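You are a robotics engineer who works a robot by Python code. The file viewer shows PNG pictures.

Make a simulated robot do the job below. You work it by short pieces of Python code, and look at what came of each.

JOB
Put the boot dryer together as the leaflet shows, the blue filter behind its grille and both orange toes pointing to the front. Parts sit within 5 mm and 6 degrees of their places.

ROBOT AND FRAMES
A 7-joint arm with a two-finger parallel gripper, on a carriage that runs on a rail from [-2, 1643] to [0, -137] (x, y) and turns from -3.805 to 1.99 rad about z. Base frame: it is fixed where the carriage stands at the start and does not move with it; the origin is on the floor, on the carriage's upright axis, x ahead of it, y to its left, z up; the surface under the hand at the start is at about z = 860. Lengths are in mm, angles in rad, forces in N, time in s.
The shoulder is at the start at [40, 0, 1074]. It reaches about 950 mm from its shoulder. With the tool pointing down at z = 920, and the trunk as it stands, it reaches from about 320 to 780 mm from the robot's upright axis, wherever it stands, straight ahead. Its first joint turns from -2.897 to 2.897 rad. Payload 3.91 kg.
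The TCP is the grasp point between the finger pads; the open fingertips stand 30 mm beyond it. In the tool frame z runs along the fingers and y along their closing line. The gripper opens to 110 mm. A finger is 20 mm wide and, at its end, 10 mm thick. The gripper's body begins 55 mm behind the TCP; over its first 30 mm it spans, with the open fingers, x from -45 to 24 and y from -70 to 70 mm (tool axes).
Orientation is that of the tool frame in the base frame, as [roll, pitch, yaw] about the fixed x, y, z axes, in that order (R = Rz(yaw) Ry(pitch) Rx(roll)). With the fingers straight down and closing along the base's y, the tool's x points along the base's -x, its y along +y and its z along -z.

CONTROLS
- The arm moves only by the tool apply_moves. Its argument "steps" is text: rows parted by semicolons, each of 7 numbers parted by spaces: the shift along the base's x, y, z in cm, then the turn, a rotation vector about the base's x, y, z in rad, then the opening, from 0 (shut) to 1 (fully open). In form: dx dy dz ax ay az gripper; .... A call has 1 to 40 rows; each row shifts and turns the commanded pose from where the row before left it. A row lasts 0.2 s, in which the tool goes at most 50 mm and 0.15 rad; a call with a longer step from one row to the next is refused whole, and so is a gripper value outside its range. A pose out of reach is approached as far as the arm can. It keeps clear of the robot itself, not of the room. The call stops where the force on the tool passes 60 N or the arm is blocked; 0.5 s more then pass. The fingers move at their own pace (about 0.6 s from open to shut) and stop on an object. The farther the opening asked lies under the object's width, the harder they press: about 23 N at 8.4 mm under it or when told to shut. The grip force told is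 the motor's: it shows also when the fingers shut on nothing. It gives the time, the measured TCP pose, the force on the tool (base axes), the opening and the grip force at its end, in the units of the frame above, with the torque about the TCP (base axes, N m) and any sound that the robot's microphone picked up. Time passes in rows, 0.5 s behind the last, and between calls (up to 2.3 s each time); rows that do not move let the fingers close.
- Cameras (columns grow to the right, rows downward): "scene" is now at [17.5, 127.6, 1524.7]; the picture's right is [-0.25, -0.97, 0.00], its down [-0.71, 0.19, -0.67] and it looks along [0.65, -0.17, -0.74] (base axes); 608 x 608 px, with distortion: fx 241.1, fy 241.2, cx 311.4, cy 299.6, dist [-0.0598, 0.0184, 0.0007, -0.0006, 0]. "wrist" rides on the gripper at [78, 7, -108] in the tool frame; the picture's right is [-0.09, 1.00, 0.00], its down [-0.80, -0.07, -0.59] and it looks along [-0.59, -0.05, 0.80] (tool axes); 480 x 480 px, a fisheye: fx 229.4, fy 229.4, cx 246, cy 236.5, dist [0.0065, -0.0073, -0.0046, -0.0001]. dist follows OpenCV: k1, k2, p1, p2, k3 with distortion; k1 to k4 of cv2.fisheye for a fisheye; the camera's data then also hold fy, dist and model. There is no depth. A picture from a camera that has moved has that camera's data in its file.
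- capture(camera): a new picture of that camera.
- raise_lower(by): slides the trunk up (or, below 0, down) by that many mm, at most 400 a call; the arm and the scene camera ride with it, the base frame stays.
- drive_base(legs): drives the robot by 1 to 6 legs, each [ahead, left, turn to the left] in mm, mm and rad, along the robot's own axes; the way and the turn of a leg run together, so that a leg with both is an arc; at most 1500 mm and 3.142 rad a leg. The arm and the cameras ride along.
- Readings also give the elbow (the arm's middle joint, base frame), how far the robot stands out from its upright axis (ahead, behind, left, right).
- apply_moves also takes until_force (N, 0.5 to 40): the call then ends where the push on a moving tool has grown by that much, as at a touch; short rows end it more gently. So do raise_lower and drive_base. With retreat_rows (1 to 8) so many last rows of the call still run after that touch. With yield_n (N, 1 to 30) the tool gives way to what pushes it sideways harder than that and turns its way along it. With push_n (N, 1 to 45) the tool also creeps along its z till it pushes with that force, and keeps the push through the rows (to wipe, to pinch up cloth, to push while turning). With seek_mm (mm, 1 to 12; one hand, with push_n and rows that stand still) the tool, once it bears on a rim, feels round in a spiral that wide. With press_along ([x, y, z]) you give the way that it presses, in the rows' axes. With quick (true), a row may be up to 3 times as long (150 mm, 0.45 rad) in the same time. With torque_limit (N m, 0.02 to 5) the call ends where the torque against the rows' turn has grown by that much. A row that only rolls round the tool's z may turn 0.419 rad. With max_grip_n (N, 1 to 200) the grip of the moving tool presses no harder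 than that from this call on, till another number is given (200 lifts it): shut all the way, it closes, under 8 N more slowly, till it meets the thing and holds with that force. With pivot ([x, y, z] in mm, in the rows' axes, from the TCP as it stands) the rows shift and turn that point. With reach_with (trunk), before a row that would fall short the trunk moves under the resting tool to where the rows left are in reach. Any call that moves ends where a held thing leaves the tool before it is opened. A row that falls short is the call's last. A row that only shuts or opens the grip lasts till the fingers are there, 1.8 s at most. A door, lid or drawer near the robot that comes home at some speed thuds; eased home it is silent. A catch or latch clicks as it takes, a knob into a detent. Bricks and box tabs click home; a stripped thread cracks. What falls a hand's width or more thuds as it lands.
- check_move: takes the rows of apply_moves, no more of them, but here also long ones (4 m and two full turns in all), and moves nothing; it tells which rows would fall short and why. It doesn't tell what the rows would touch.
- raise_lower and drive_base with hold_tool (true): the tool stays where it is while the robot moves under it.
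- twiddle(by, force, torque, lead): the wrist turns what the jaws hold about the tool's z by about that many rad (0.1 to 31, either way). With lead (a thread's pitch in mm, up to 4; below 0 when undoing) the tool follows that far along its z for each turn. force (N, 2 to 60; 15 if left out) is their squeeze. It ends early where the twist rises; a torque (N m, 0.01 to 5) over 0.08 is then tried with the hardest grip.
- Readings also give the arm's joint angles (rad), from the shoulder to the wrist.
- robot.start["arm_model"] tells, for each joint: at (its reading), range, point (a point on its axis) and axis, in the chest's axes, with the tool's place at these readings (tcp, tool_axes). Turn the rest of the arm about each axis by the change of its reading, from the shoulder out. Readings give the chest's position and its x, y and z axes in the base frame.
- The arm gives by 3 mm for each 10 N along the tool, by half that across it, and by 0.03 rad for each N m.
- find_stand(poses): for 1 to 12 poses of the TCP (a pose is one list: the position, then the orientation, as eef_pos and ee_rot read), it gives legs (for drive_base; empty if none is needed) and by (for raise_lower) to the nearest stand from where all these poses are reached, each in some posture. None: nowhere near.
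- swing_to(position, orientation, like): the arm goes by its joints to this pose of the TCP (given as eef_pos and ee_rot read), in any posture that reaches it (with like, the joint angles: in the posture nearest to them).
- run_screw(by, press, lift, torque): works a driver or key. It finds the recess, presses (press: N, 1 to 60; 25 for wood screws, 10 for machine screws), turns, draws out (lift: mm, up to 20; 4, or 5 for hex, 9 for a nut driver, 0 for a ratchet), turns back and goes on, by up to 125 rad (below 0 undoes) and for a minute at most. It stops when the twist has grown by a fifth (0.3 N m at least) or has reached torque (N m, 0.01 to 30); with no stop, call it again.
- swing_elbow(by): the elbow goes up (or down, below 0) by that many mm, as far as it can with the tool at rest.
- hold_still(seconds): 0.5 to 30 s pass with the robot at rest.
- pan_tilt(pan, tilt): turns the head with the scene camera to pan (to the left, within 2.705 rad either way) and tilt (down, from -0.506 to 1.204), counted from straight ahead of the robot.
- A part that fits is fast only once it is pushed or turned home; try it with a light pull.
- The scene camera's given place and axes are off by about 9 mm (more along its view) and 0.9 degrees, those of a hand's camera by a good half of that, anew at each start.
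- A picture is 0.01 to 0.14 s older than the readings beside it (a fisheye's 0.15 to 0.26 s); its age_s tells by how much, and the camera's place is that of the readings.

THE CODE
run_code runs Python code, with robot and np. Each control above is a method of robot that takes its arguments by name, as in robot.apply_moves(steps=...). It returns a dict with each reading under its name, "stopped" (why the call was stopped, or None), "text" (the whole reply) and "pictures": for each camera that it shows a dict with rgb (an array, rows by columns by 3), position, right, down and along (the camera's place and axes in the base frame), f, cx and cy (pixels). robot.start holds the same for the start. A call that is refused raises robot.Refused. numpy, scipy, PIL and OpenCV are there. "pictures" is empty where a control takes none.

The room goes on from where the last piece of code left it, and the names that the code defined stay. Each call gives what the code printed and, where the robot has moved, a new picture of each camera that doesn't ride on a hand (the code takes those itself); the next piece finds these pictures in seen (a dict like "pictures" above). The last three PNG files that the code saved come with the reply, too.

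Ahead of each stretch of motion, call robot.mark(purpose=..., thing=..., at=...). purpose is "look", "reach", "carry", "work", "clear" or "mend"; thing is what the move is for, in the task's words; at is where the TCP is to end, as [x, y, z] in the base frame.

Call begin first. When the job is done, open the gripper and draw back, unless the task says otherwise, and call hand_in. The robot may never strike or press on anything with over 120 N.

Request:
begin()

```text
The code runs in /workdir/runs/start0.
time_s: 0.0
eef_pos: [454.1, -15.1, 1148.7]
ee_rot: [3.14, 0.001, 3.141]
ft_force: [0.5, 0.1, 0.5]
ft_torque: [-0.01, -0.01, 0.0]
gripper_width: 110.1
finger_force: 0.0
joint angles: [-0.066, 0.075, -0.106, 1.869, 0.009, 1.197, -0.044]
elbow: [104.8, -1.8, 1451.8]
trunk travel left (down, up): [-519.0, 71.0]
robot x, y, heading: [-2.5, 0.4, 0.0]
stands out: [500.0, 209.0, 1853.0, 347.0]
chest position: [-0.9, -0.0, 1073.8]
chest axes: [[1.0, 0.0, 0.0], [0.0, 1.0, 0.0], [0.0, 0.0, 1.0]]
head pan, tilt: [-0.257, 0.831]
at 0 s; pictures: scene
```

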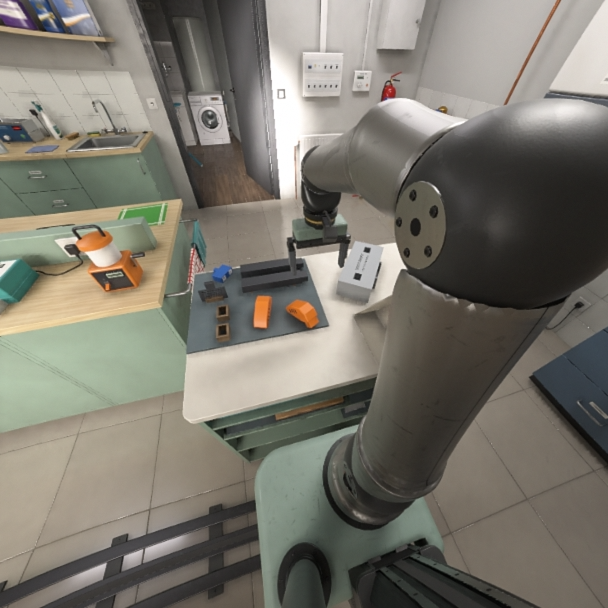

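```python
from PIL import Image
import cv2
print(robot.start.keys())
print(robot.start['arm_model'])
def save(p,name,scale=2,crop=None):
    im=Image.fromarray(p['rgb'] if isinstance(p,dict) else p)
    if crop: im=im.crop(crop)
    im=im.resize((int(im.width*scale),int(im.height*scale)),Image.LANCZOS); im.save(name)
r=robot.capture(camera='wrist'); w0=r['pictures']['wrist']
print({k:v for k,v in w0.items() if k!='rgb'})
r=robot.capture(camera='scene'); s0=r['pictures']['scene']
print({k:v for k,v in s0.items() if k!='rgb'})
save(w0,'w0.png',2); save(s0,'s0.png',4,(170,210,430,430))
```

```text
dict_keys(['stopped', 'text', 'time_s', 'eef_pos', 'ee_rot', 'ft_force', 'ft_torque', 'gripper_width', 'finger_force', 'joint angles', 'elbow', 'trunk travel left (down, up)', 'robot x, y, heading', 'stands out', 'chest position', 'chest axes', 'head pan, tilt', 'pictures', 'arm_model'])
{'at': [-0.06562, 0.0754, -0.10577, 1.86995, 0.00855, 1.19677, -0.04294], 'range': [[-2.86234, 2.86234], [-1.46608, 2.05949], [-2.56563, 2.56563], [0.03491, 2.56563], [-2.86234, 2.86234], [-2.00713, 2.00713], [-3.00197, 3.00197]], 'point': [[40.0, 0.0, -160.0], [40.0, 0.0, 0.0], [48.6, 0.6, 113.7], [106.2, 0.4, 376.1], [227.2, -4.5, 369.2], [454.8, -14.3, 279.7], [454.8, -14.3, 209.7]], 'axis': [[0.0, 0.0, -1.0], [-0.0656, 0.9978, 0.0], [0.0751, 0.0049, 0.9972], [0.0398, 0.9992, -0.0079], [0.93, -0.04, -0.3654], [0.043, 0.9991, 0.0], [0.0, 0.0, -1.0]], 'slides': [False, False, False, False, False, False, False], 'tcp': [454.8, -14.3, 74.7], 'tool_axes': [[-1.0, 0.0001, 0.0], [0.0001, 1.0, 0.0], [0.0, 0.0, -1.0]]}
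{'position': array([ 377.6,   -6.8, 1257.5]), 'right': array([ 8.750e-02,  9.962e-01, -3.000e-04]), 'down': array([ 0.8009, -0.0701,  0.5947]), 'along': array([ 0.5924, -0.0521, -0.8039]), 'f': 229.4, 'cx': 246.0, 'cy': 236.5, 'fy': 229.4, 'dist': array([ 0.0065, -0.0073, -0.0046, -0.0001]), 'model': 'fisheye', 'age_s': 0.185}
{'position': array([  17.5,  127.6, 1524.7]), 'right': array([-0.2545, -0.9671,  0.    ]), 'down': array([-0.7144,  0.188 , -0.6741]), 'along': array([ 0.6519, -0.1716, -0.7387]), 'f': 241.1, 'cx': 311.4, 'cy': 299.6, 'fy': 241.2, 'dist': array([-0.0598,  0.0184,  0.0007, -0.0006,  0.    ]), 'model': 'radial', 'age_s': 0.043}
at 0 s; pictures: w0.png, s0.png
```

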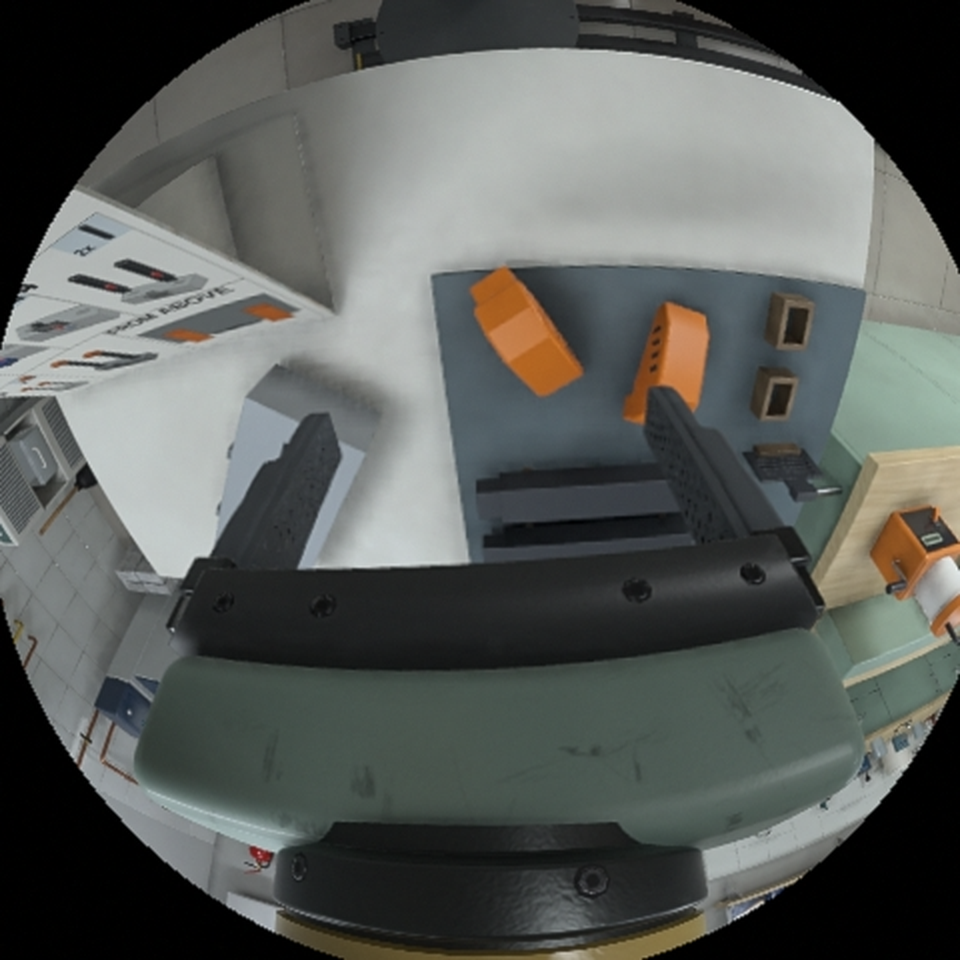

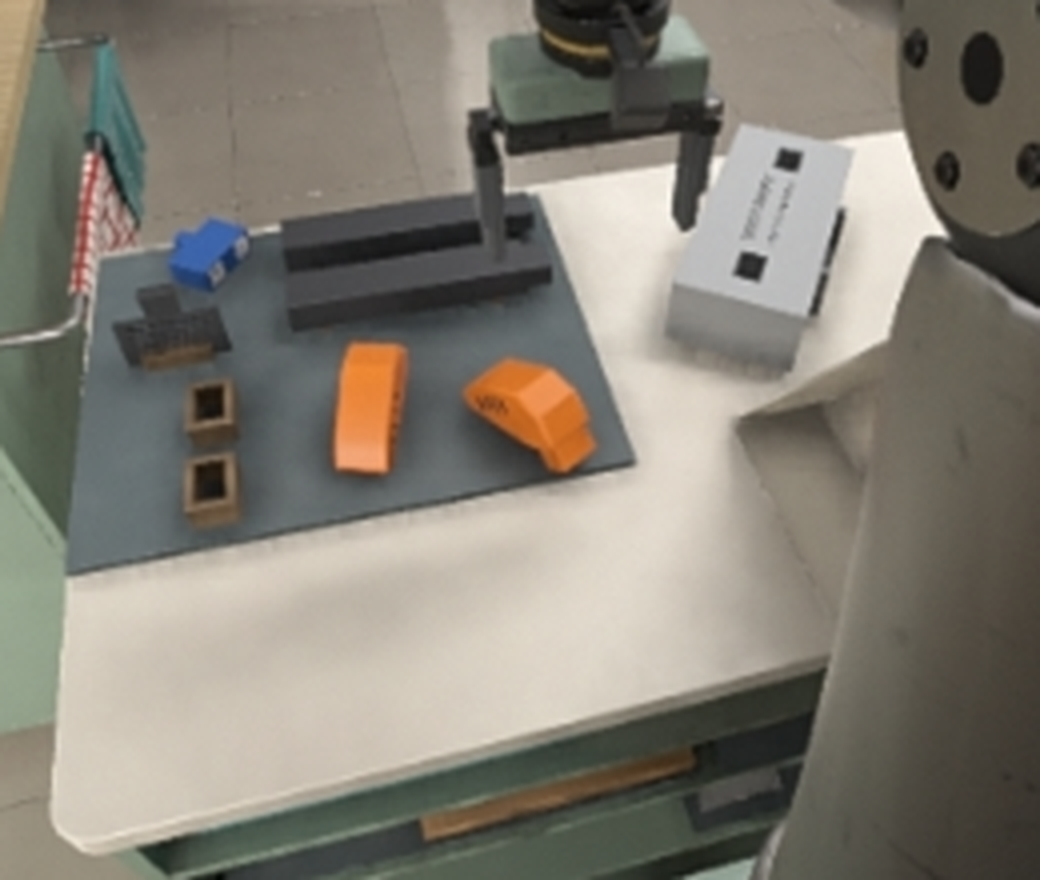

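```python
from scipy.spatial.transform import Rotation as Rot
def camR(p): return np.array([p['right'],p['down'],p['along']]).T
def proj(p,P):
    P=np.atleast_2d(np.array(P,float)); c=(P-p['position'])@camR(p)
    d=p['dist']
    if p['model']=='fisheye':
        r=np.hypot(c[:,0],c[:,1]); th=np.arctan2(r,c[:,2])
        td=th*(1+d[0]*th**2+d[1]*th**4+d[2]*th**6+d[3]*th**8)
        s=td/np.maximum(r,1e-9); x=c[:,0]*s; y=c[:,1]*s
    else:
        x0=c[:,0]/c[:,2]; y0=c[:,1]/c[:,2]; r2=x0**2+y0**2
        k=1+d[0]*r2+d[1]*r2**2+d[4]*r2**3
        x=x0*k+2*d[2]*x0*y0+d[3]*(r2+2*x0**2); y=y0*k+d[2]*(r2+2*y0**2)+2*d[3]*x0*y0
        x=np.where(c[:,2]>0,x,1e3)
    return np.stack([p['f']*x+p['cx'],p['fy']*y+p['cy']],1)
def ray(p,uv):
    uv=np.atleast_2d(np.array(uv,float)); d=p['dist']
    x=(uv[:,0]-p['cx'])/p['f']; y=(uv[:,1]-p['cy'])/p['fy']
    if p['model']=='fisheye':
        td=np.hypot(x,y); th=td.copy()
        for i in range(30): th=th-(th*(1+d[0]*th**2+d[1]*th**4+d[2]*th**6+d[3]*th**8)-td)/(1+3*d[0]*th**2+5*d[1]*th**4+7*d[2]*th**6)
        s=np.sin(th)/np.maximum(td,1e-9); c=np.stack([x*s,y*s,np.cos(th)],1)
    else:
        K=np.array([[p['f'],0,p['cx']],[0,p['fy'],p['cy']],[0,0,1]])
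        q=cv2.undistortPoints(uv.reshape(-1,1,2),K,np.array(d)).reshape(-1,2)
        c=np.c_[q,np.ones(len(q))]; c/=np.linalg.norm(c,axis=1)[:,None]
    return c@camR(p).T
def onz(p,uv,z):
    d=ray(p,uv); t=(z-p['position'][2])/d[:,2]; return p['position']+d*t[:,None]
def tri(obs):
    A=np.zeros((3,3)); b=np.zeros(3); L=[]
    for p,uv in obs:
        d=ray(p,uv)[0]; d/=np.linalg.norm(d); M=np.eye(3)-np.outer(d,d); A+=M; b+=M@p['position']; L.append((M,p['position']))
    X=np.linalg.solve(A,b); return X,[round(float(np.linalg.norm(M@(X-o))),1) for M,o in L]
def plane_view(p,o,ex,ey,w,h,res):
    u,v=np.meshgrid(np.arange(int(w*res))/res,np.arange(int(h*res))/res)
    P=np.array(o)+u.reshape(-1,1)*np.array(ex)+v.reshape(-1,1)*np.array(ey)
    q=proj(p,P).astype(np.float32).reshape(u.shape+(2,))
    return cv2.remap(p['rgb'],q[...,0],q[...,1],cv2.INTER_CUBIC)
def persp(p,target,fov=0.8,n=900,up=(0,0,1)):
    a=np.array(target,float)-p['position']; a/=np.linalg.norm(a)
    r=np.cross(a,up); r/=np.linalg.norm(r); d=np.cross(a,r)
    f=n/2/np.tan(fov/2)
    u,v=np.meshgrid(np.arange(n)-n/2,np.arange(n)-n/2)
    P=p['position']+a*f+u.reshape(-1,1)*r+v.reshape(-1,1)*d
    q=proj(p,P).astype(np.float32).reshape(n,n,2)
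    im=cv2.remap(p['rgb'],q[...,0],q[...,1],cv2.INTER_CUBIC)
    return dict(rgb=im,position=p['position'],right=r,down=d,along=a,f=f,fy=f,cx=n/2,cy=n/2,dist=np.zeros(5),model='radial')
def topview(p,z,x0,x1,y0,y1,res,grid=50):
    # picture: up=+x, left=+y
    im=plane_view(p,[x1,y1,z],[0,-1,0],[-1,0,0],y1-y0,x1-x0,res).copy()
    if grid:
        for x in range(int(np.ceil(x0/grid)*grid),int(x1),grid):
            r=int((x1-x)*res); cv2.line(im,(0,r),(12,r),(255,0,0),1); cv2.putText(im,str(x),(14,r+4),0,0.4,(255,0,0),1)
            for y in range(int(np.ceil(y0/grid)*grid),int(y1),grid):
                c=int((y1-y)*res); cv2.drawMarker(im,(c,r),(255,0,0),cv2.MARKER_CROSS,5,1)
        for y in range(int(np.ceil(y0/grid)*grid),int(y1),grid):
            c=int((y1-y)*res); cv2.putText(im,str(y),(c-12,12),0,0.4,(255,0,0),1)
    return im
save(topview(s0,860,200,800,-400,400,1.3),'a.png',1)
save(topview(w0,860,200,800,-400,400,1.3),'b.png',1)
v=persp(w0,w0['position']+ray(w0,[60,150])[0]*100,0.9); save(v,'c.png',1)
```

```text
at 0 s; pictures: a.png, b.png, c.png
```

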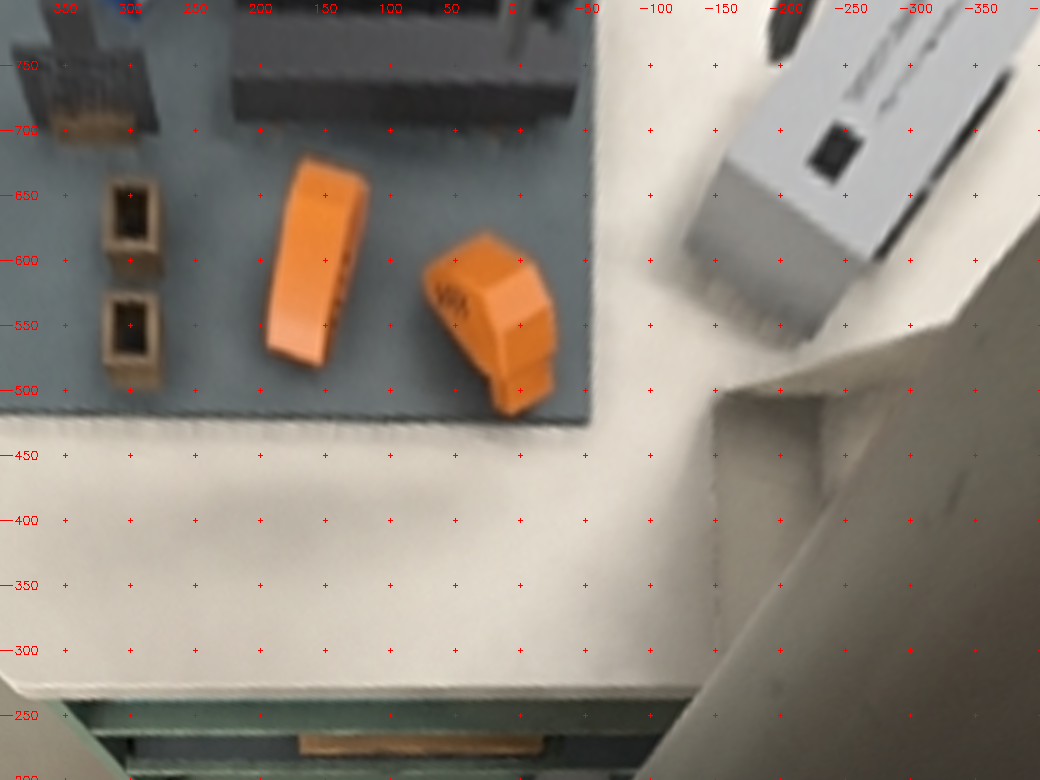

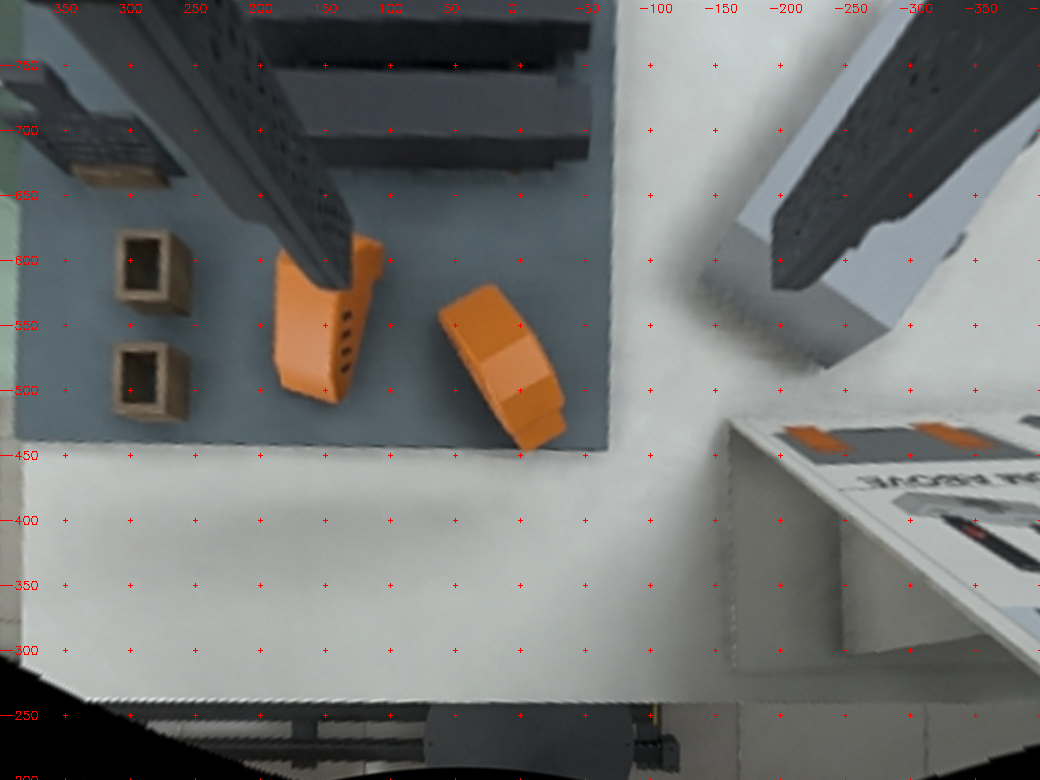

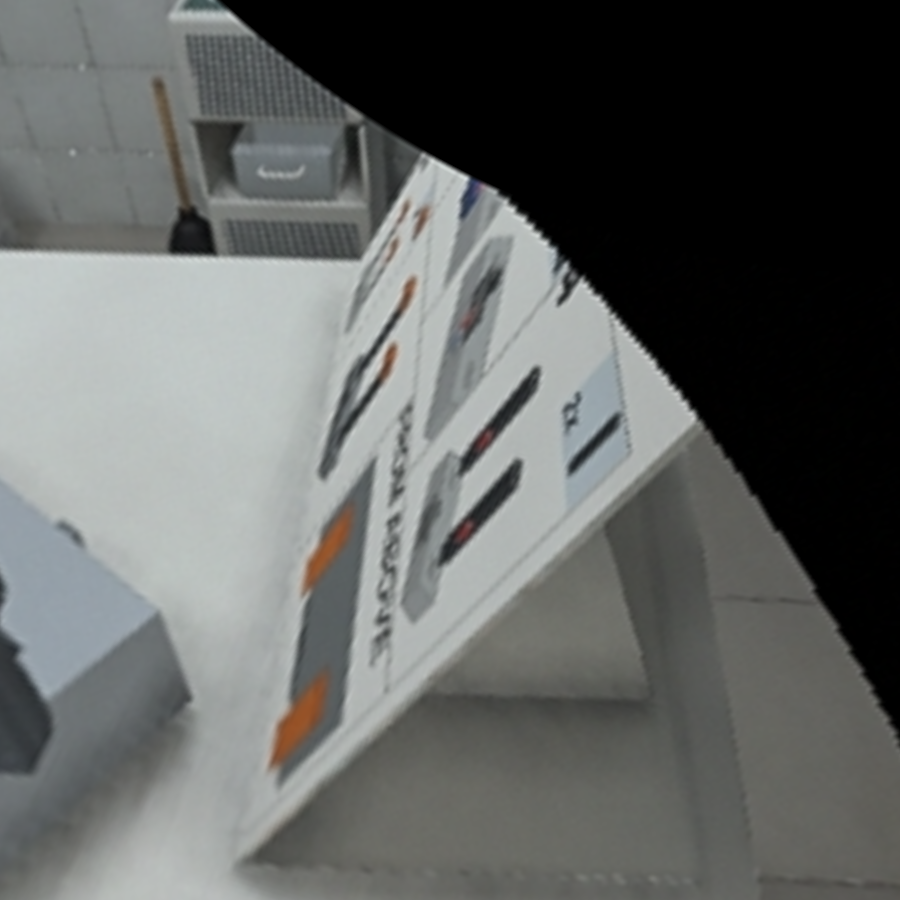

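```python
def ony(p,uv,y):
    d=ray(p,uv); t=(y-p['position'][1])/d[:,1]; return p['position']+d*t[:,None]
np.set_printoptions(precision=2,suppress=True,linewidth=150)
print(onz(w0,[[167,157],[27,198]],860))
print(ony(w0,[[167,157],[100,123],[39,93]],-160))
print(ony(s0,[[355,314],[392,296]],-150))
print(tri([(w0,[216,137.5]),(s0,[170+634/4,210+462/4])]))
print(tri([(w0,[433,145]),(s0,[170+68/4,210+575/4])]))
print(tri([(w0,[167,157]),(s0,[170+738/4,210+416/4])]))
save(s0,'a.png',8,(320,225,420,345))
save(s0,'b.png',8,(185,245,330,355))
save(topview(s0,860,400,1000,-500,400,1.3),'c.png',1)
```

```text
[[ 477.41 -160.92  860.  ]
 [ 486.57 -621.66  860.  ]]
[[ 476.82 -160.    862.38]
 [ 379.06 -160.   1038.19]
 [ 332.84 -160.   1117.29]]
[[ 483.14 -150.    880.44]
 [ 337.8  -150.   1120.3 ]]
(array([450.39, -52.43, 892.17]), [8.5, 8.5])
(array([469.18, 400.74, 861.2 ]), [10.8, 10.8])
(array([ 466.01, -140.53,  905.33]), [2.6, 2.6])
at 0 s; pictures: a.png, b.png, c.png
```

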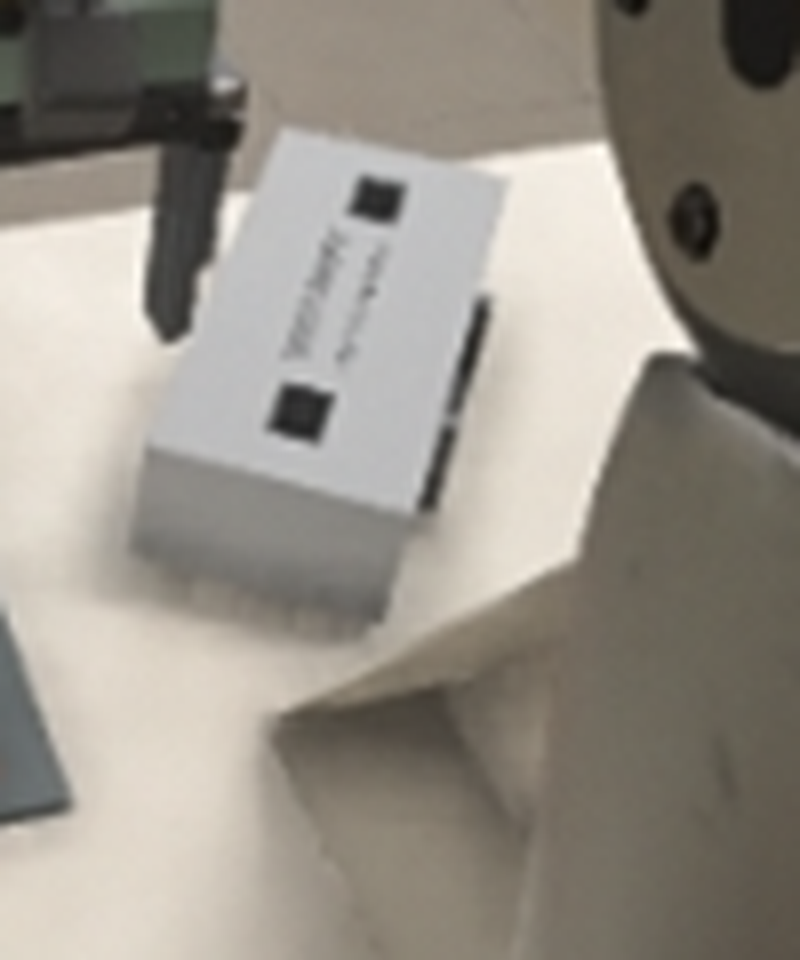

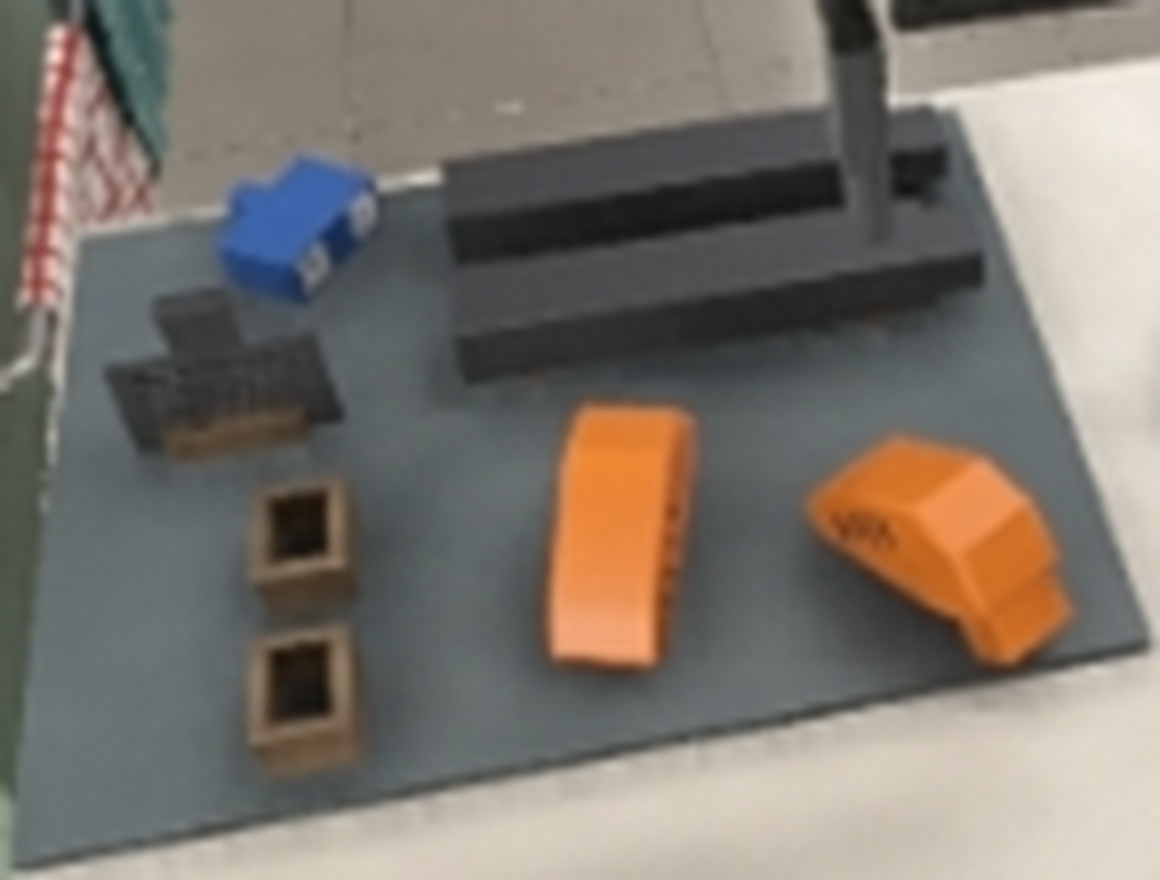

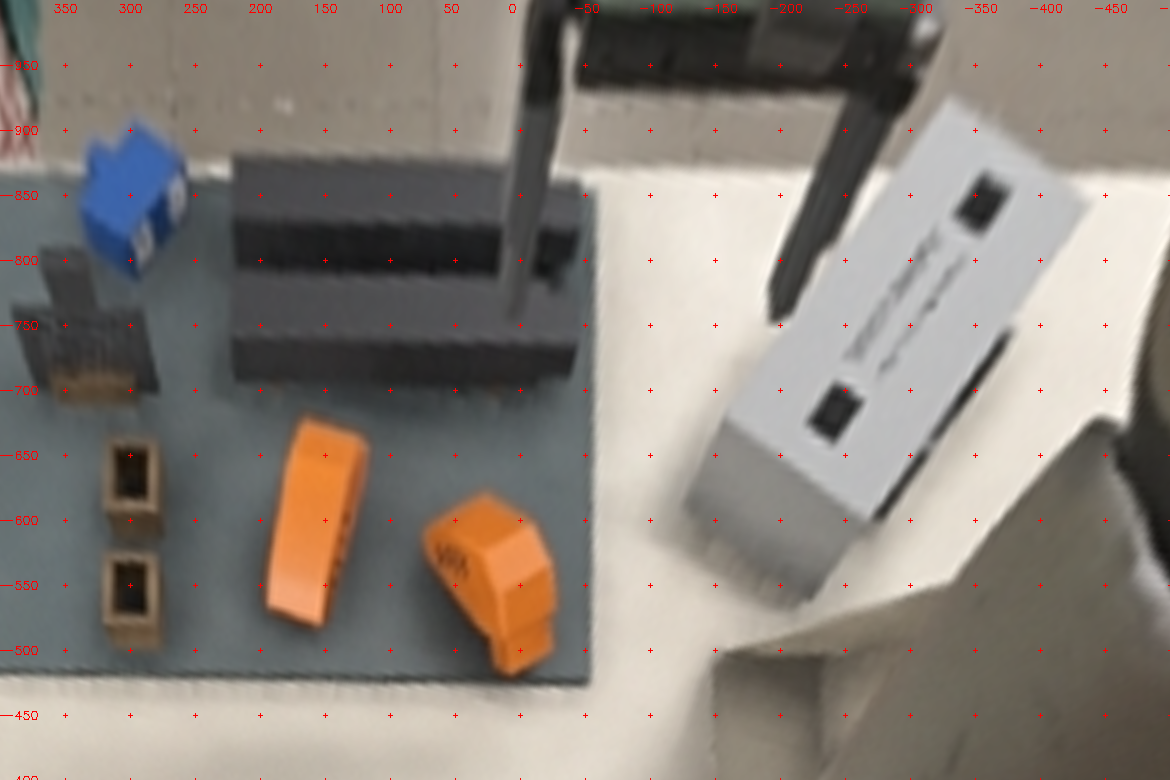

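```python
up=np.array([332.8-476.8,0,1117.3-862.4]); up/=np.linalg.norm(up); print(up)
o=np.array([487,-640,860])+up*400
ex=np.array([-9,460,0.]); ex/=np.linalg.norm(ex)
save(plane_view(w0,o,ex,-up,500,420,2),'a.png',1)
save(s0,'b.png',3,(300,200,608,480))
```

```text
[-0.49  0.    0.87]
at 0 s; pictures: a.png, b.png
```

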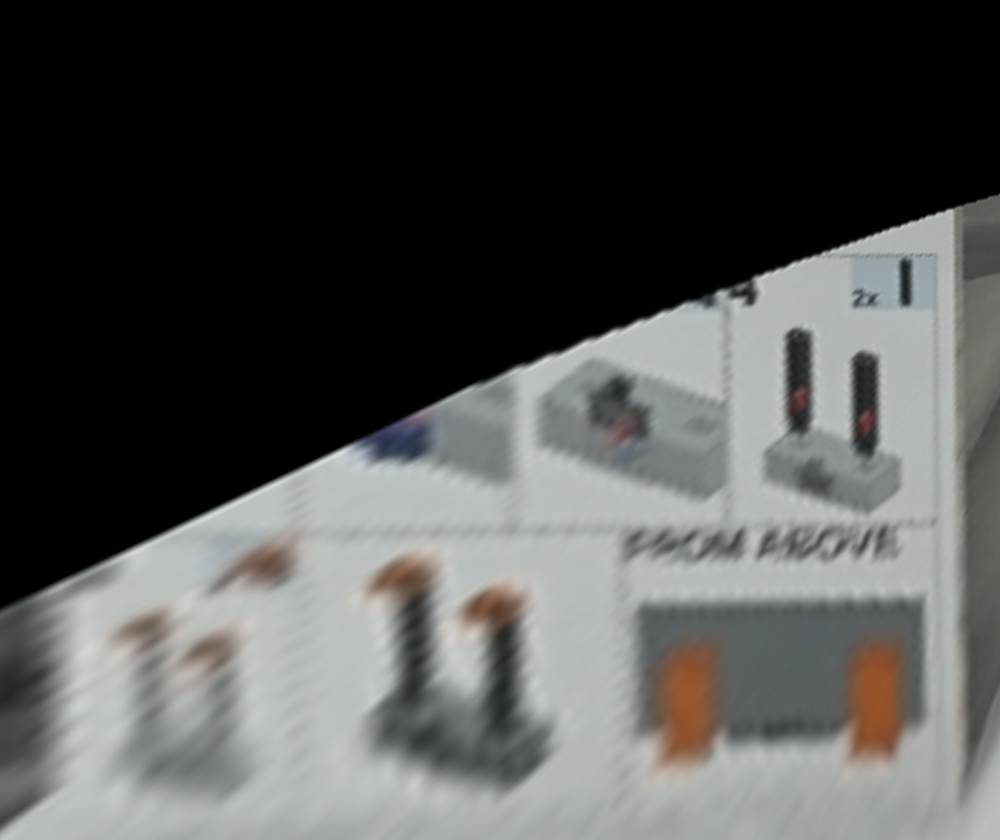

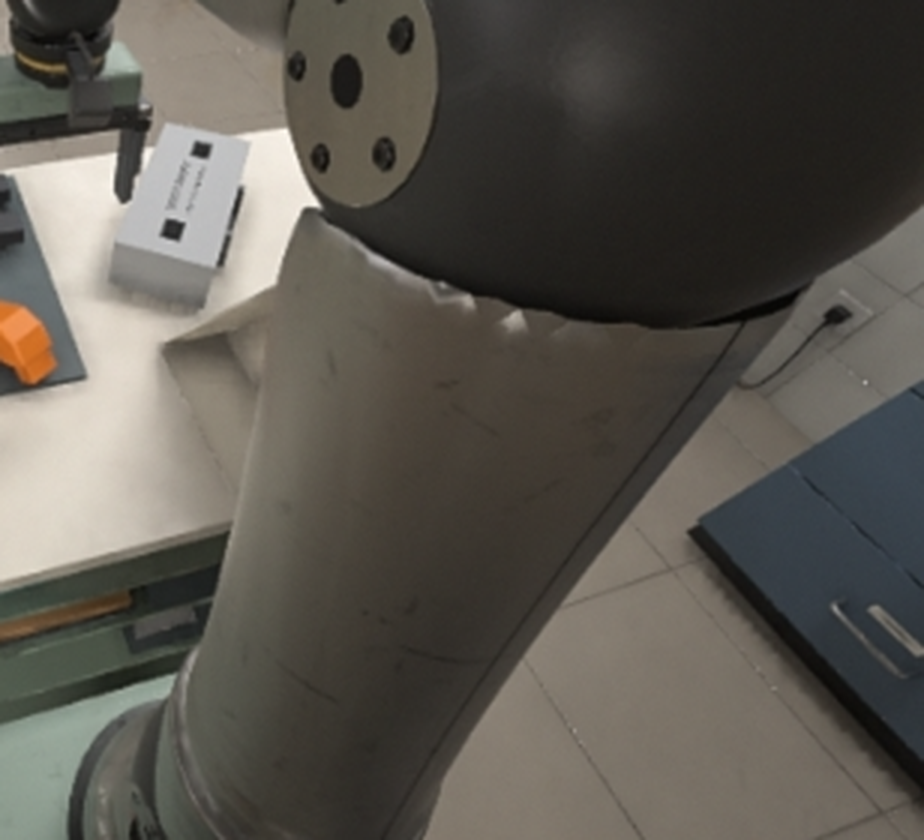

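```python
from scipy.optimize import least_squares, minimize
AM=robot.start['arm_model']; q0=np.array(AM['at']); QR=np.array(AM['range']); PT=np.array(AM['point']); AX=np.array(AM['axis']); AX/=np.linalg.norm(AX,axis=1)[:,None]
def fk(q,chest=(0,0,1074),head=0.):
    R=Rot.from_rotvec([0,0,head]).as_matrix(); t=np.array(chest,float); pts=[]
    for i in range(7):
        pts.append(R@PT[i]+t)
        Ri=Rot.from_rotvec(AX[i]*(q[i]-q0[i])).as_matrix()
        t=t+R@(PT[i]-Ri@PT[i]); R=R@Ri
    return R@np.array(AM['tcp'])+t, R@np.array(AM['tool_axes']).T, np.array(pts)
def ik(P,R,qs=None,chest=(0,0,1074),head=0.,w3=3):
    qs=q0 if qs is None else np.array(qs)
    def f(q):
        p,r,_=fk(q,chest,head)
        return np.r_[p-P,200*Rot.from_matrix(r@R.T).as_rotvec(),0.3*(q-qs),w3*q[2]]
    s=least_squares(f,np.clip(qs,QR[:,0]+1e-3,QR[:,1]-1e-3),bounds=(QR[:,0],QR[:,1]))
    return s.x,np.linalg.norm(s.fun[:6])
def mkR(z,y):
    z=np.array(z,float); z/=np.linalg.norm(z); y=np.array(y,float); y=y-z*(y@z); y/=np.linalg.norm(y); return np.array([np.cross(y,z),y,z]).T
def RE(r): return Rot.from_euler('xyz',r['ee_rot']).as_matrix()
R0=RE(robot.start); P0=np.array(robot.start['eef_pos'])
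CT=R0.T@(w0['position']-P0); CR=R0.T@camR(w0); print(CT,CR)
def wcam(P,R):
    c=dict(w0); M=R@CR; c.update(position=P+R@CT,right=M[:,0],down=M[:,1],along=M[:,2]); return c
mask=np.zeros((480,480),np.uint8); cv2.circle(mask,(246,236),243,1,-1)
cv2.fillPoly(mask,[np.array([[60,480],[66,380],[95,280],[130,230],[152,205],[168,205],[172,235],[152,284],[345,272],[321,215],[324,190],[340,192],[400,265],[435,360],[435,480]])],0)
mask[[0,-1],:]=0; mask[:,[0,-1]]=0
sd=cv2.distanceTransform(mask,cv2.DIST_L2,5)-cv2.distanceTransform(1-mask,cv2.DIST_L2,5)
from scipy.ndimage import map_coordinates
bo=np.array([487,-621,860.]); bn=np.array([0.87,0,0.49])
BP=np.array([bo+ex*a+up*b for a in np.linspace(0,450,6) for b in np.linspace(20,325,5)])
def cost(q):
    P,R,pts=fk(q); c=wcam(P,R); uv=proj(c,BP)
    s=map_coordinates(sd,[np.clip(uv[:,1],0,479),np.clip(uv[:,0],0,479)],order=1)-np.abs(uv-np.clip(uv,0,479)).sum(1)
    d=c['position']-BP; L=np.linalg.norm(d,axis=1); res=L/229/np.maximum((d@bn)/L,0.05)
    pen=np.sum(np.maximum(0,4-s)**2)*0.01+max(0,130-(P-bo)@bn)**2*0.01+max(0,1080-P[2])**2*.01
    return res.mean()+pen+0.03*np.sum((q-q0)**2)+0.5*q[2]**2
bd=[(a+0.15,b-0.15) for a,b in QR]; bd[3]=(0.6,2.4)
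for q7 in (-2.5,-1.5,0,1.5,2.5):
    s=minimize(cost,[0.4,0.6,0,1.1,0,1.7,q7],bounds=bd,method='SLSQP')
    P,R,pts=fk(s.x); print(round(s.fun,2),s.x,P,'z',R[:,2],'y',R[:,1],'cam',wcam(P,R)['position'],'elb',pts[3])
```

```text
[  76.4     8.43 -108.86] [[-0.09 -0.8  -0.59]
 [ 1.   -0.07 -0.05]
 [ 0.   -0.59  0.8 ]]
4.16 [ 0.28  0.35  0.43  1.26 -0.6   1.86 -2.3 ] [ 509.79  -83.74 1277.58] z [-0.24 -0.45 -0.86] y [-0.64 -0.59  0.49] cam [ 585.78  -90.38 1386.85] elb [ 199.86  -30.01 1419.51]
3.4 [ 0.27  0.7  -0.07  0.6  -0.6   1.77 -1.28] [ 591.53 -294.07 1307.25] z [-0.16 -0.57 -0.81] y [-0.75  0.6  -0.28] cam [ 553.79 -269.65 1432.7 ] elb [ 303.48  -75.52 1339.91]
3.33 [ 0.14  0.65 -0.37  1.11 -0.5   1.86 -0.22] [ 488.77 -286.16 1202.43] z [-0.63 -0.39 -0.67] y [ 0.09  0.82 -0.56] cam [ 499.65 -204.92 1307.5 ] elb [ 293.01  -48.51 1355.9 ]
2.57 [ 0.41  0.8  -0.2   0.6  -0.31  1.83  1.6 ] [ 551.7  -361.01 1230.94] z [-0.3  -0.32 -0.9 ] y [ 0.78 -0.62 -0.04] cam [ 632.16 -276.87 1295.79] elb [ 309.36 -126.28 1313.44]
2.23 [ 0.5   0.62 -0.06  1.09 -0.42  1.86  2.46] [ 455.98 -339.37 1179.64] z [-0.56 -0.15 -0.81] y [ 0.13 -0.99  0.09] cam [ 580.64 -327.49 1225.21] elb [ 261.32 -121.94 1360.32]
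at 0 s; pictures: none, as the robot has not moved
```

```python
from scipy.spatial.transform import Slerp
CT=np.array([78,7,-108.])
S=dict(P=P0.copy(),R=R0.copy(),g=1.0,r=robot.start); LOG=[]
def plan(wps,v=40,w=0.13,blend=40,acc=3,P=None,R=None,g=None):
    # wps: list of (P,R,g); None keeps the former value
    Ps=[S['P'] if P is None else P];Rs=[S['R'] if R is None else R];gs=[S['g'] if g is None else g]
    for a in wps:
        a=list(a)+[None]*(3-len(a))
        Ps.append(Ps[-1] if a[0] is None else np.array(a[0],float));Rs.append(Rs[-1] if a[1] is None else a[1]);gs.append(gs[-1] if a[2] is None else a[2])
    Ps=np.array(Ps);Q=Rot.from_matrix(np.array(Rs))
    L=np.array([max(np.linalg.norm(Ps[i+1]-Ps[i]),(Q[i+1]*Q[i].inv()).magnitude()*v/w,1e-3) for i in range(len(Ps)-1)])
    s=np.r_[0,np.cumsum(L)];t=np.linspace(0,s[-1],1500)
    qq=Slerp(s,Q)(np.clip(t,0,s[-1])).as_quat()
    for i in range(1,len(qq)):
        if qq[i]@qq[i-1]<0: qq[i]*=-1
    X=np.c_[np.array([np.interp(t,s,Ps[:,k]) for k in range(3)]).T,qq]; G=np.interp(t,s,gs)
    X0=X.copy()
    for i in range(1,len(s)-1):
        b=min(blend,L[i-1]*.5,L[i]*.5); m=np.where(abs(t-s[i])<b)[0]
        if len(m)>2:
            u=np.linspace(0,1,len(m))[:,None]; X[m]=(1-u)**2*X0[m[0]]+2*u*(1-u)*X0[m[len(m)//2]]+u**2*X0[m[-1]]
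    RR=Rot.from_quat(X[:,3:])
    ds=np.maximum(np.linalg.norm(np.diff(X[:,:3],axis=0),axis=1)/v,(RR[1:]*RR[:-1].inv()).magnitude()/w)+1e-9
    c=np.r_[0,np.cumsum(ds)]
    n=1
    while True:
        k=np.arange(n); sp=np.minimum(1,np.minimum(k+1,n-k)/acc)
        if sp.sum()>=c[-1]: break
        n+=1
    cc=np.r_[0,np.cumsum(sp)]/sp.sum()*c[-1]
    Y=np.array([np.interp(cc,c,X[:,k]) for k in range(7)]).T
    return Y[:,:3],Rot.from_quat(Y[:,3:]),np.interp(cc,c,G)
def rows(pl):
    Y,RR,G=pl
    return ["%.4f %.4f %.4f %.5f %.5f %.5f %.4f"%(*((Y[i+1]-Y[i])/10),*(RR[i+1]*RR[i].inv()).as_rotvec(),np.clip(G[i+1],0,1)) for i in range(len(Y)-1)]
def show(r):
    S['r']=r; LOG.append({k:v for k,v in r.items() if k!='pictures'})
    e=Rot.from_matrix(RE(r)@S['R'].T).as_rotvec()
    print('t',r['time_s'],'pos',r['eef_pos'],'err',np.array(r['eef_pos'])-S['P'],'rerr',np.round(e*57.3,1),'F',r['ft_force'],'T',r['ft_torque'],'w',r['gripper_width'],r['finger_force'],'\n q',r['joint angles'],'elb',r['elbow'],'chest',r['chest position'],'stop',r['stopped'])
    known=('time_s','eef_pos','ee_rot','ft_','gripper_w','finger_f','joint a','elbow','trunk t','robot x','stands','chest','head p')
    for l in r['text'].split('\n'):
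        if not l.startswith(known): print('  |',l)
def sync(r=None):
    r=r or S['r']; S['P']=np.array(r['eef_pos'],float); S['R']=RE(r)
def run(pl,**kw):
    rs=rows(pl)
    for i in range(0,len(rs),40):
        r=robot.apply_moves(steps=';'.join(rs[i:i+40]),**kw)
        if r['stopped']: break
    S.update(P=pl[0][-1].copy(),R=pl[1][-1].as_matrix(),g=float(pl[2][-1])); show(r)
    if r['stopped']: sync(r)
    return r
def go(wps,v=40,w=0.13,blend=40,acc=3,**kw): return run(plan(wps,v,w,blend,acc),**kw)
def chk(pl,every=3):
    rs=rows(pl); print(len(rs),'rows')
    if len(rs)>40:
        idx=np.unique(np.linspace(0,len(rs),40).astype(int)); rs=rows((pl[0][idx],pl[1][idx],pl[2][idx]))
    print(robot.check_move(steps=';'.join(rs))['text'])
    q=np.array(S['r']['joint angles']); ch=S['r']['chest position']; h=S['r']['robot x, y, heading'][2]
    for i in range(len(pl[0])):
        q,e=ik(pl[0][i],pl[1][i].as_matrix(),q,ch,h)
        if every and (i%every==0 or i==len(pl[0])-1): print(i,pl[0][i],q,round(e,1),fk(q,ch,h)[2][3])
def Rz(a): return Rot.from_rotvec([0,0,a]).as_matrix()
RD=np.diag([-1.,1,-1])
W={}
def wshot(name):
    r=robot.capture(camera='wrist'); p=r['pictures']['wrist']; p['P']=np.array(S['r']['eef_pos']); p['R']=RE(S['r']); p['Pc']=S['P'].copy(); p['Rc']=S['R'].copy(); p['rd']=LOG[-1] if LOG else None
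    ims=[p['rgb'].astype(float)]+[robot.capture(camera='wrist')['pictures']['wrist']['rgb'].astype(float) for i in range(3)]
    p['rgb']=np.mean(ims[1:],0).round().astype(np.uint8); W[name]=p; return p
Rl=mkR([-0.5,-0.15,-0.84],[0.13,-0.99,0.09]); Pl=np.array([480,-345,1165.])
pl=plan([([520,-170,1175],Rz(-1.5)@RD),(Pl,Rl)],blend=150); chk(pl)
```

```text
26 rows
every row is in reach
0 [ 454.1  -15.1 1148.7] [ 0.04  0.07 -0.    1.87  0.    1.2  -0.04] 0.0 [ 105.18   -2.36 1449.91]
3 [ 465.45  -41.78 1153.23] [ 0.1   0.11 -0.    1.82  0.    1.22  0.16] 0.0 [ 116.2    -7.55 1447.74]
6 [ 482.48  -81.8  1160.03] [ 0.18  0.16 -0.    1.73  0.    1.25  0.46] 0.0 [ 134.74  -17.62 1443.09]
9 [ 499.5  -121.85 1166.82] [ 0.26  0.22 -0.    1.63  0.    1.29  0.77] 0.0 [ 155.09  -30.64 1436.35]
12 [ 510.71 -162.84 1171.62] [ 0.32  0.28 -0.    1.54 -0.03  1.33  1.11] 0.0 [ 173.64  -44.33 1428.44]
15 [ 511.08 -204.7  1172.68] [ 0.36  0.34 -0.    1.46 -0.12  1.38  1.46] 0.0 [ 190.81  -57.19 1419.55]
18 [ 502.43 -246.88 1170.61] [ 0.4   0.41 -0.    1.37 -0.24  1.48  1.8 ] 0.0 [ 210.59  -71.84 1407.37]
21 [ 492.82 -288.93 1168.2 ] [ 0.44  0.51 -0.    1.26 -0.33  1.61  2.11] 0.0 [ 235.13  -92.92 1388.08]
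24 [ 483.2  -330.98 1165.8 ] [ 0.5   0.63 -0.    1.09 -0.39  1.77  2.39] 0.0 [ 261.5  -121.69 1359.39]
26 [ 480. -345. 1165.] [ 0.52  0.67 -0.    1.02 -0.41  1.83  2.48] 0.0 [ 270.15 -133.1  1347.17]
at 0 s; pictures: scene
```

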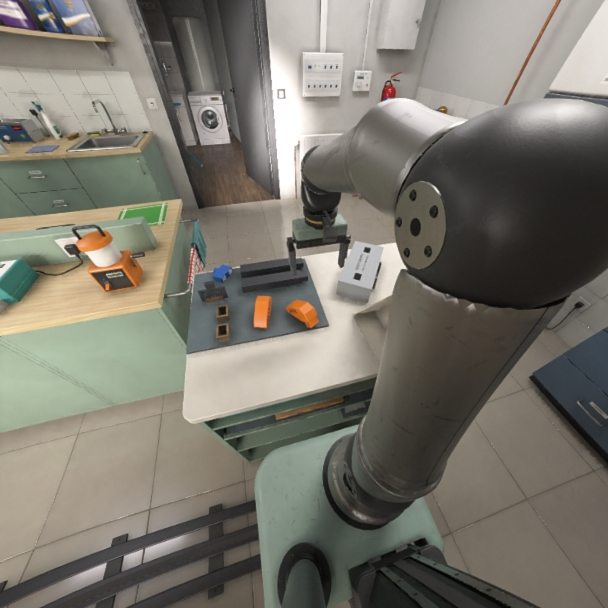

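```python
W['w0']=w0; w0['P']=P0; w0['R']=R0; w0['Pc']=P0; w0['Rc']=R0
robot.mark(purpose='look',thing='leaflet',at=Pl.tolist())
pl_look=pl
r=run(tuple(a[:19] for a in pl))
w1=wshot('w1'); save(w1,'a.png',2)
```

```text
t 4.1 pos [503.0, -244.9, 1170.8] err [0.57 1.98 0.19] rerr [ 0.2 -0.1 -0.1] F [0.0, 0.1, 0.3] T [-0.03, 0.03, 0.01] w 110.1 0.0 
 q [0.026, 0.449, -0.538, 1.379, -0.024, 1.456, 1.635] elb [231.8, -24.2, 1403.3] chest [-1.0, 0.1, 1073.8] stop None
  | joints allow a turn about the tool's z of: [2.094, -4.887]
at 4 s; pictures: scene, a.png
```

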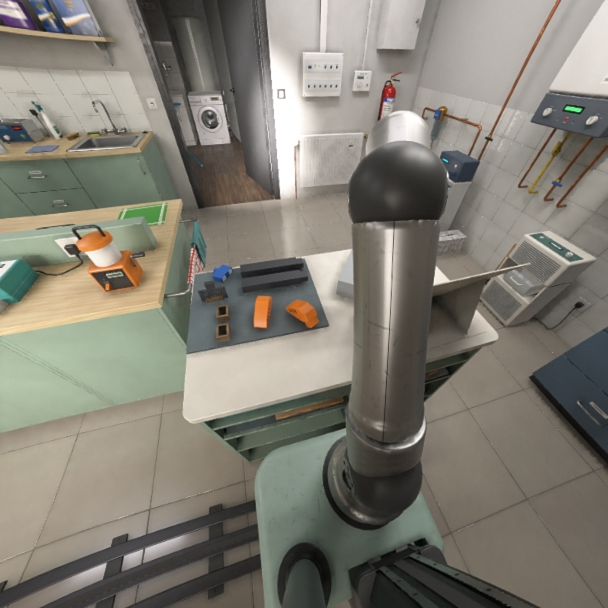

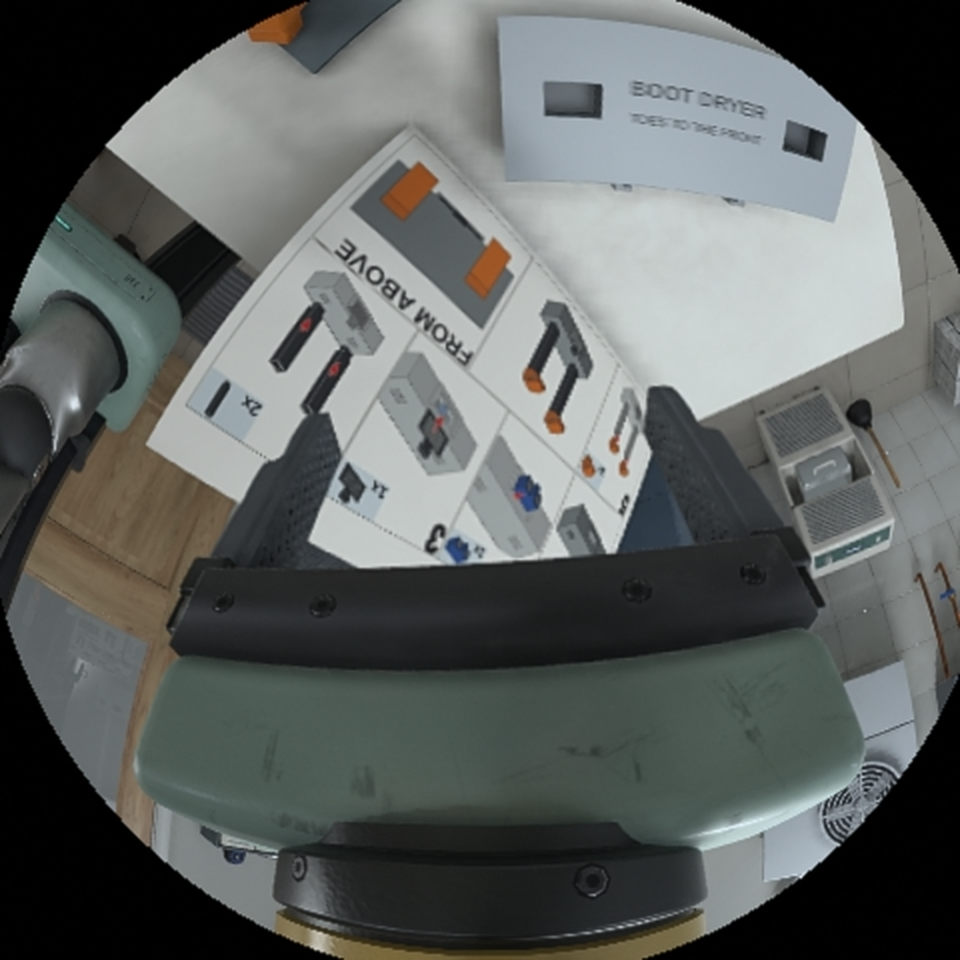

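```python
s1=seen['scene']
save(plane_view(w1,o,ex,-up,500,420,2.4),'a.png',1)
print(ony(w1,[[73,222]],-158), onz(w1,[[205,62]],860))
print(w1['position'],wcam(w1['P'],w1['R'])['position'],wcam(w1['Pc'],w1['Rc'])['position'])
print(fk(S['r']['joint angles'],S['r']['chest position'])[0])
```

```text
[[ 320.37 -158.   1123.04]] [[ 473.65 -154.33  860.  ]]
[ 570.7 -167.5 1255.8] [ 571.06 -167.22 1255.24] [ 570.58 -168.85 1254.65]
[ 501.48 -244.65 1170.26]
at 4 s; pictures: a.png
```

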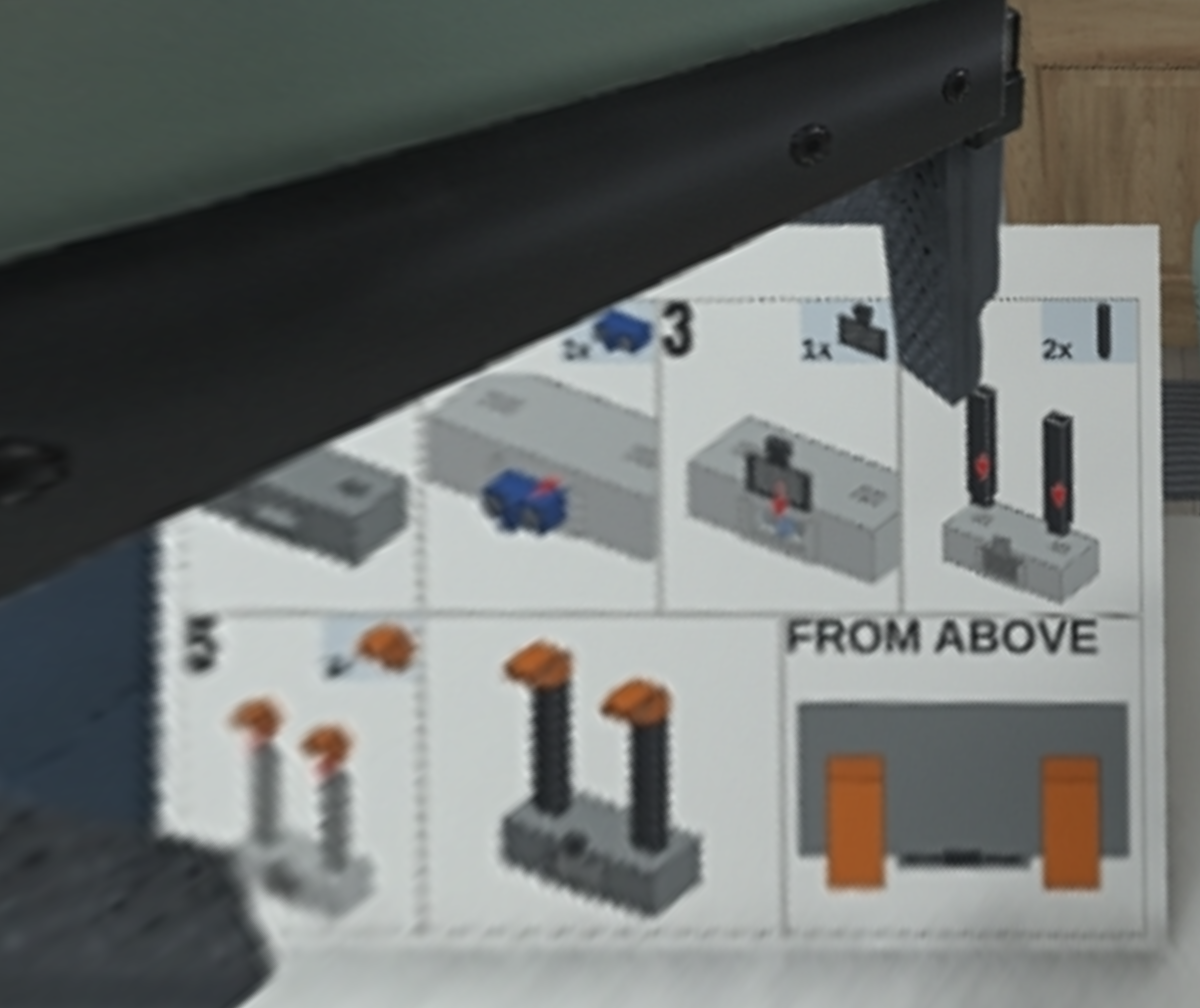

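```python
Pl=np.array([465,-375,1135.]); Rl=mkR([-0.42,-0.15,-0.89],[0.2,-0.98,0.07])
robot.mark(purpose='look',thing='leaflet',at=Pl.tolist())
r=go([(Pl,Rl)])
w2=wshot('w2'); save(w2,'a.png',2)
save(plane_view(w2,o+[-6,0,0],ex,-up,500,420,2.6),'b.png',1)
```

```text
t 6.3 pos [466.7, -375.0, 1135.0] err [1.7 0.  0. ] rerr [ 0.2 -0.3 -0.2] F [0.0, -0.1, 0.5] T [-0.02, 0.02, 0.0] w 110.1 0.0 
 q [0.208, 0.733, -0.73, 1.138, 0.042, 1.602, 2.119] elb [307.0, -81.3, 1335.2] chest [-1.0, -0.1, 1073.8] stop None
  | joints allow a turn about the tool's z of: [1.396, -5.585]
at 6 s; pictures: scene, a.png, b.png
```

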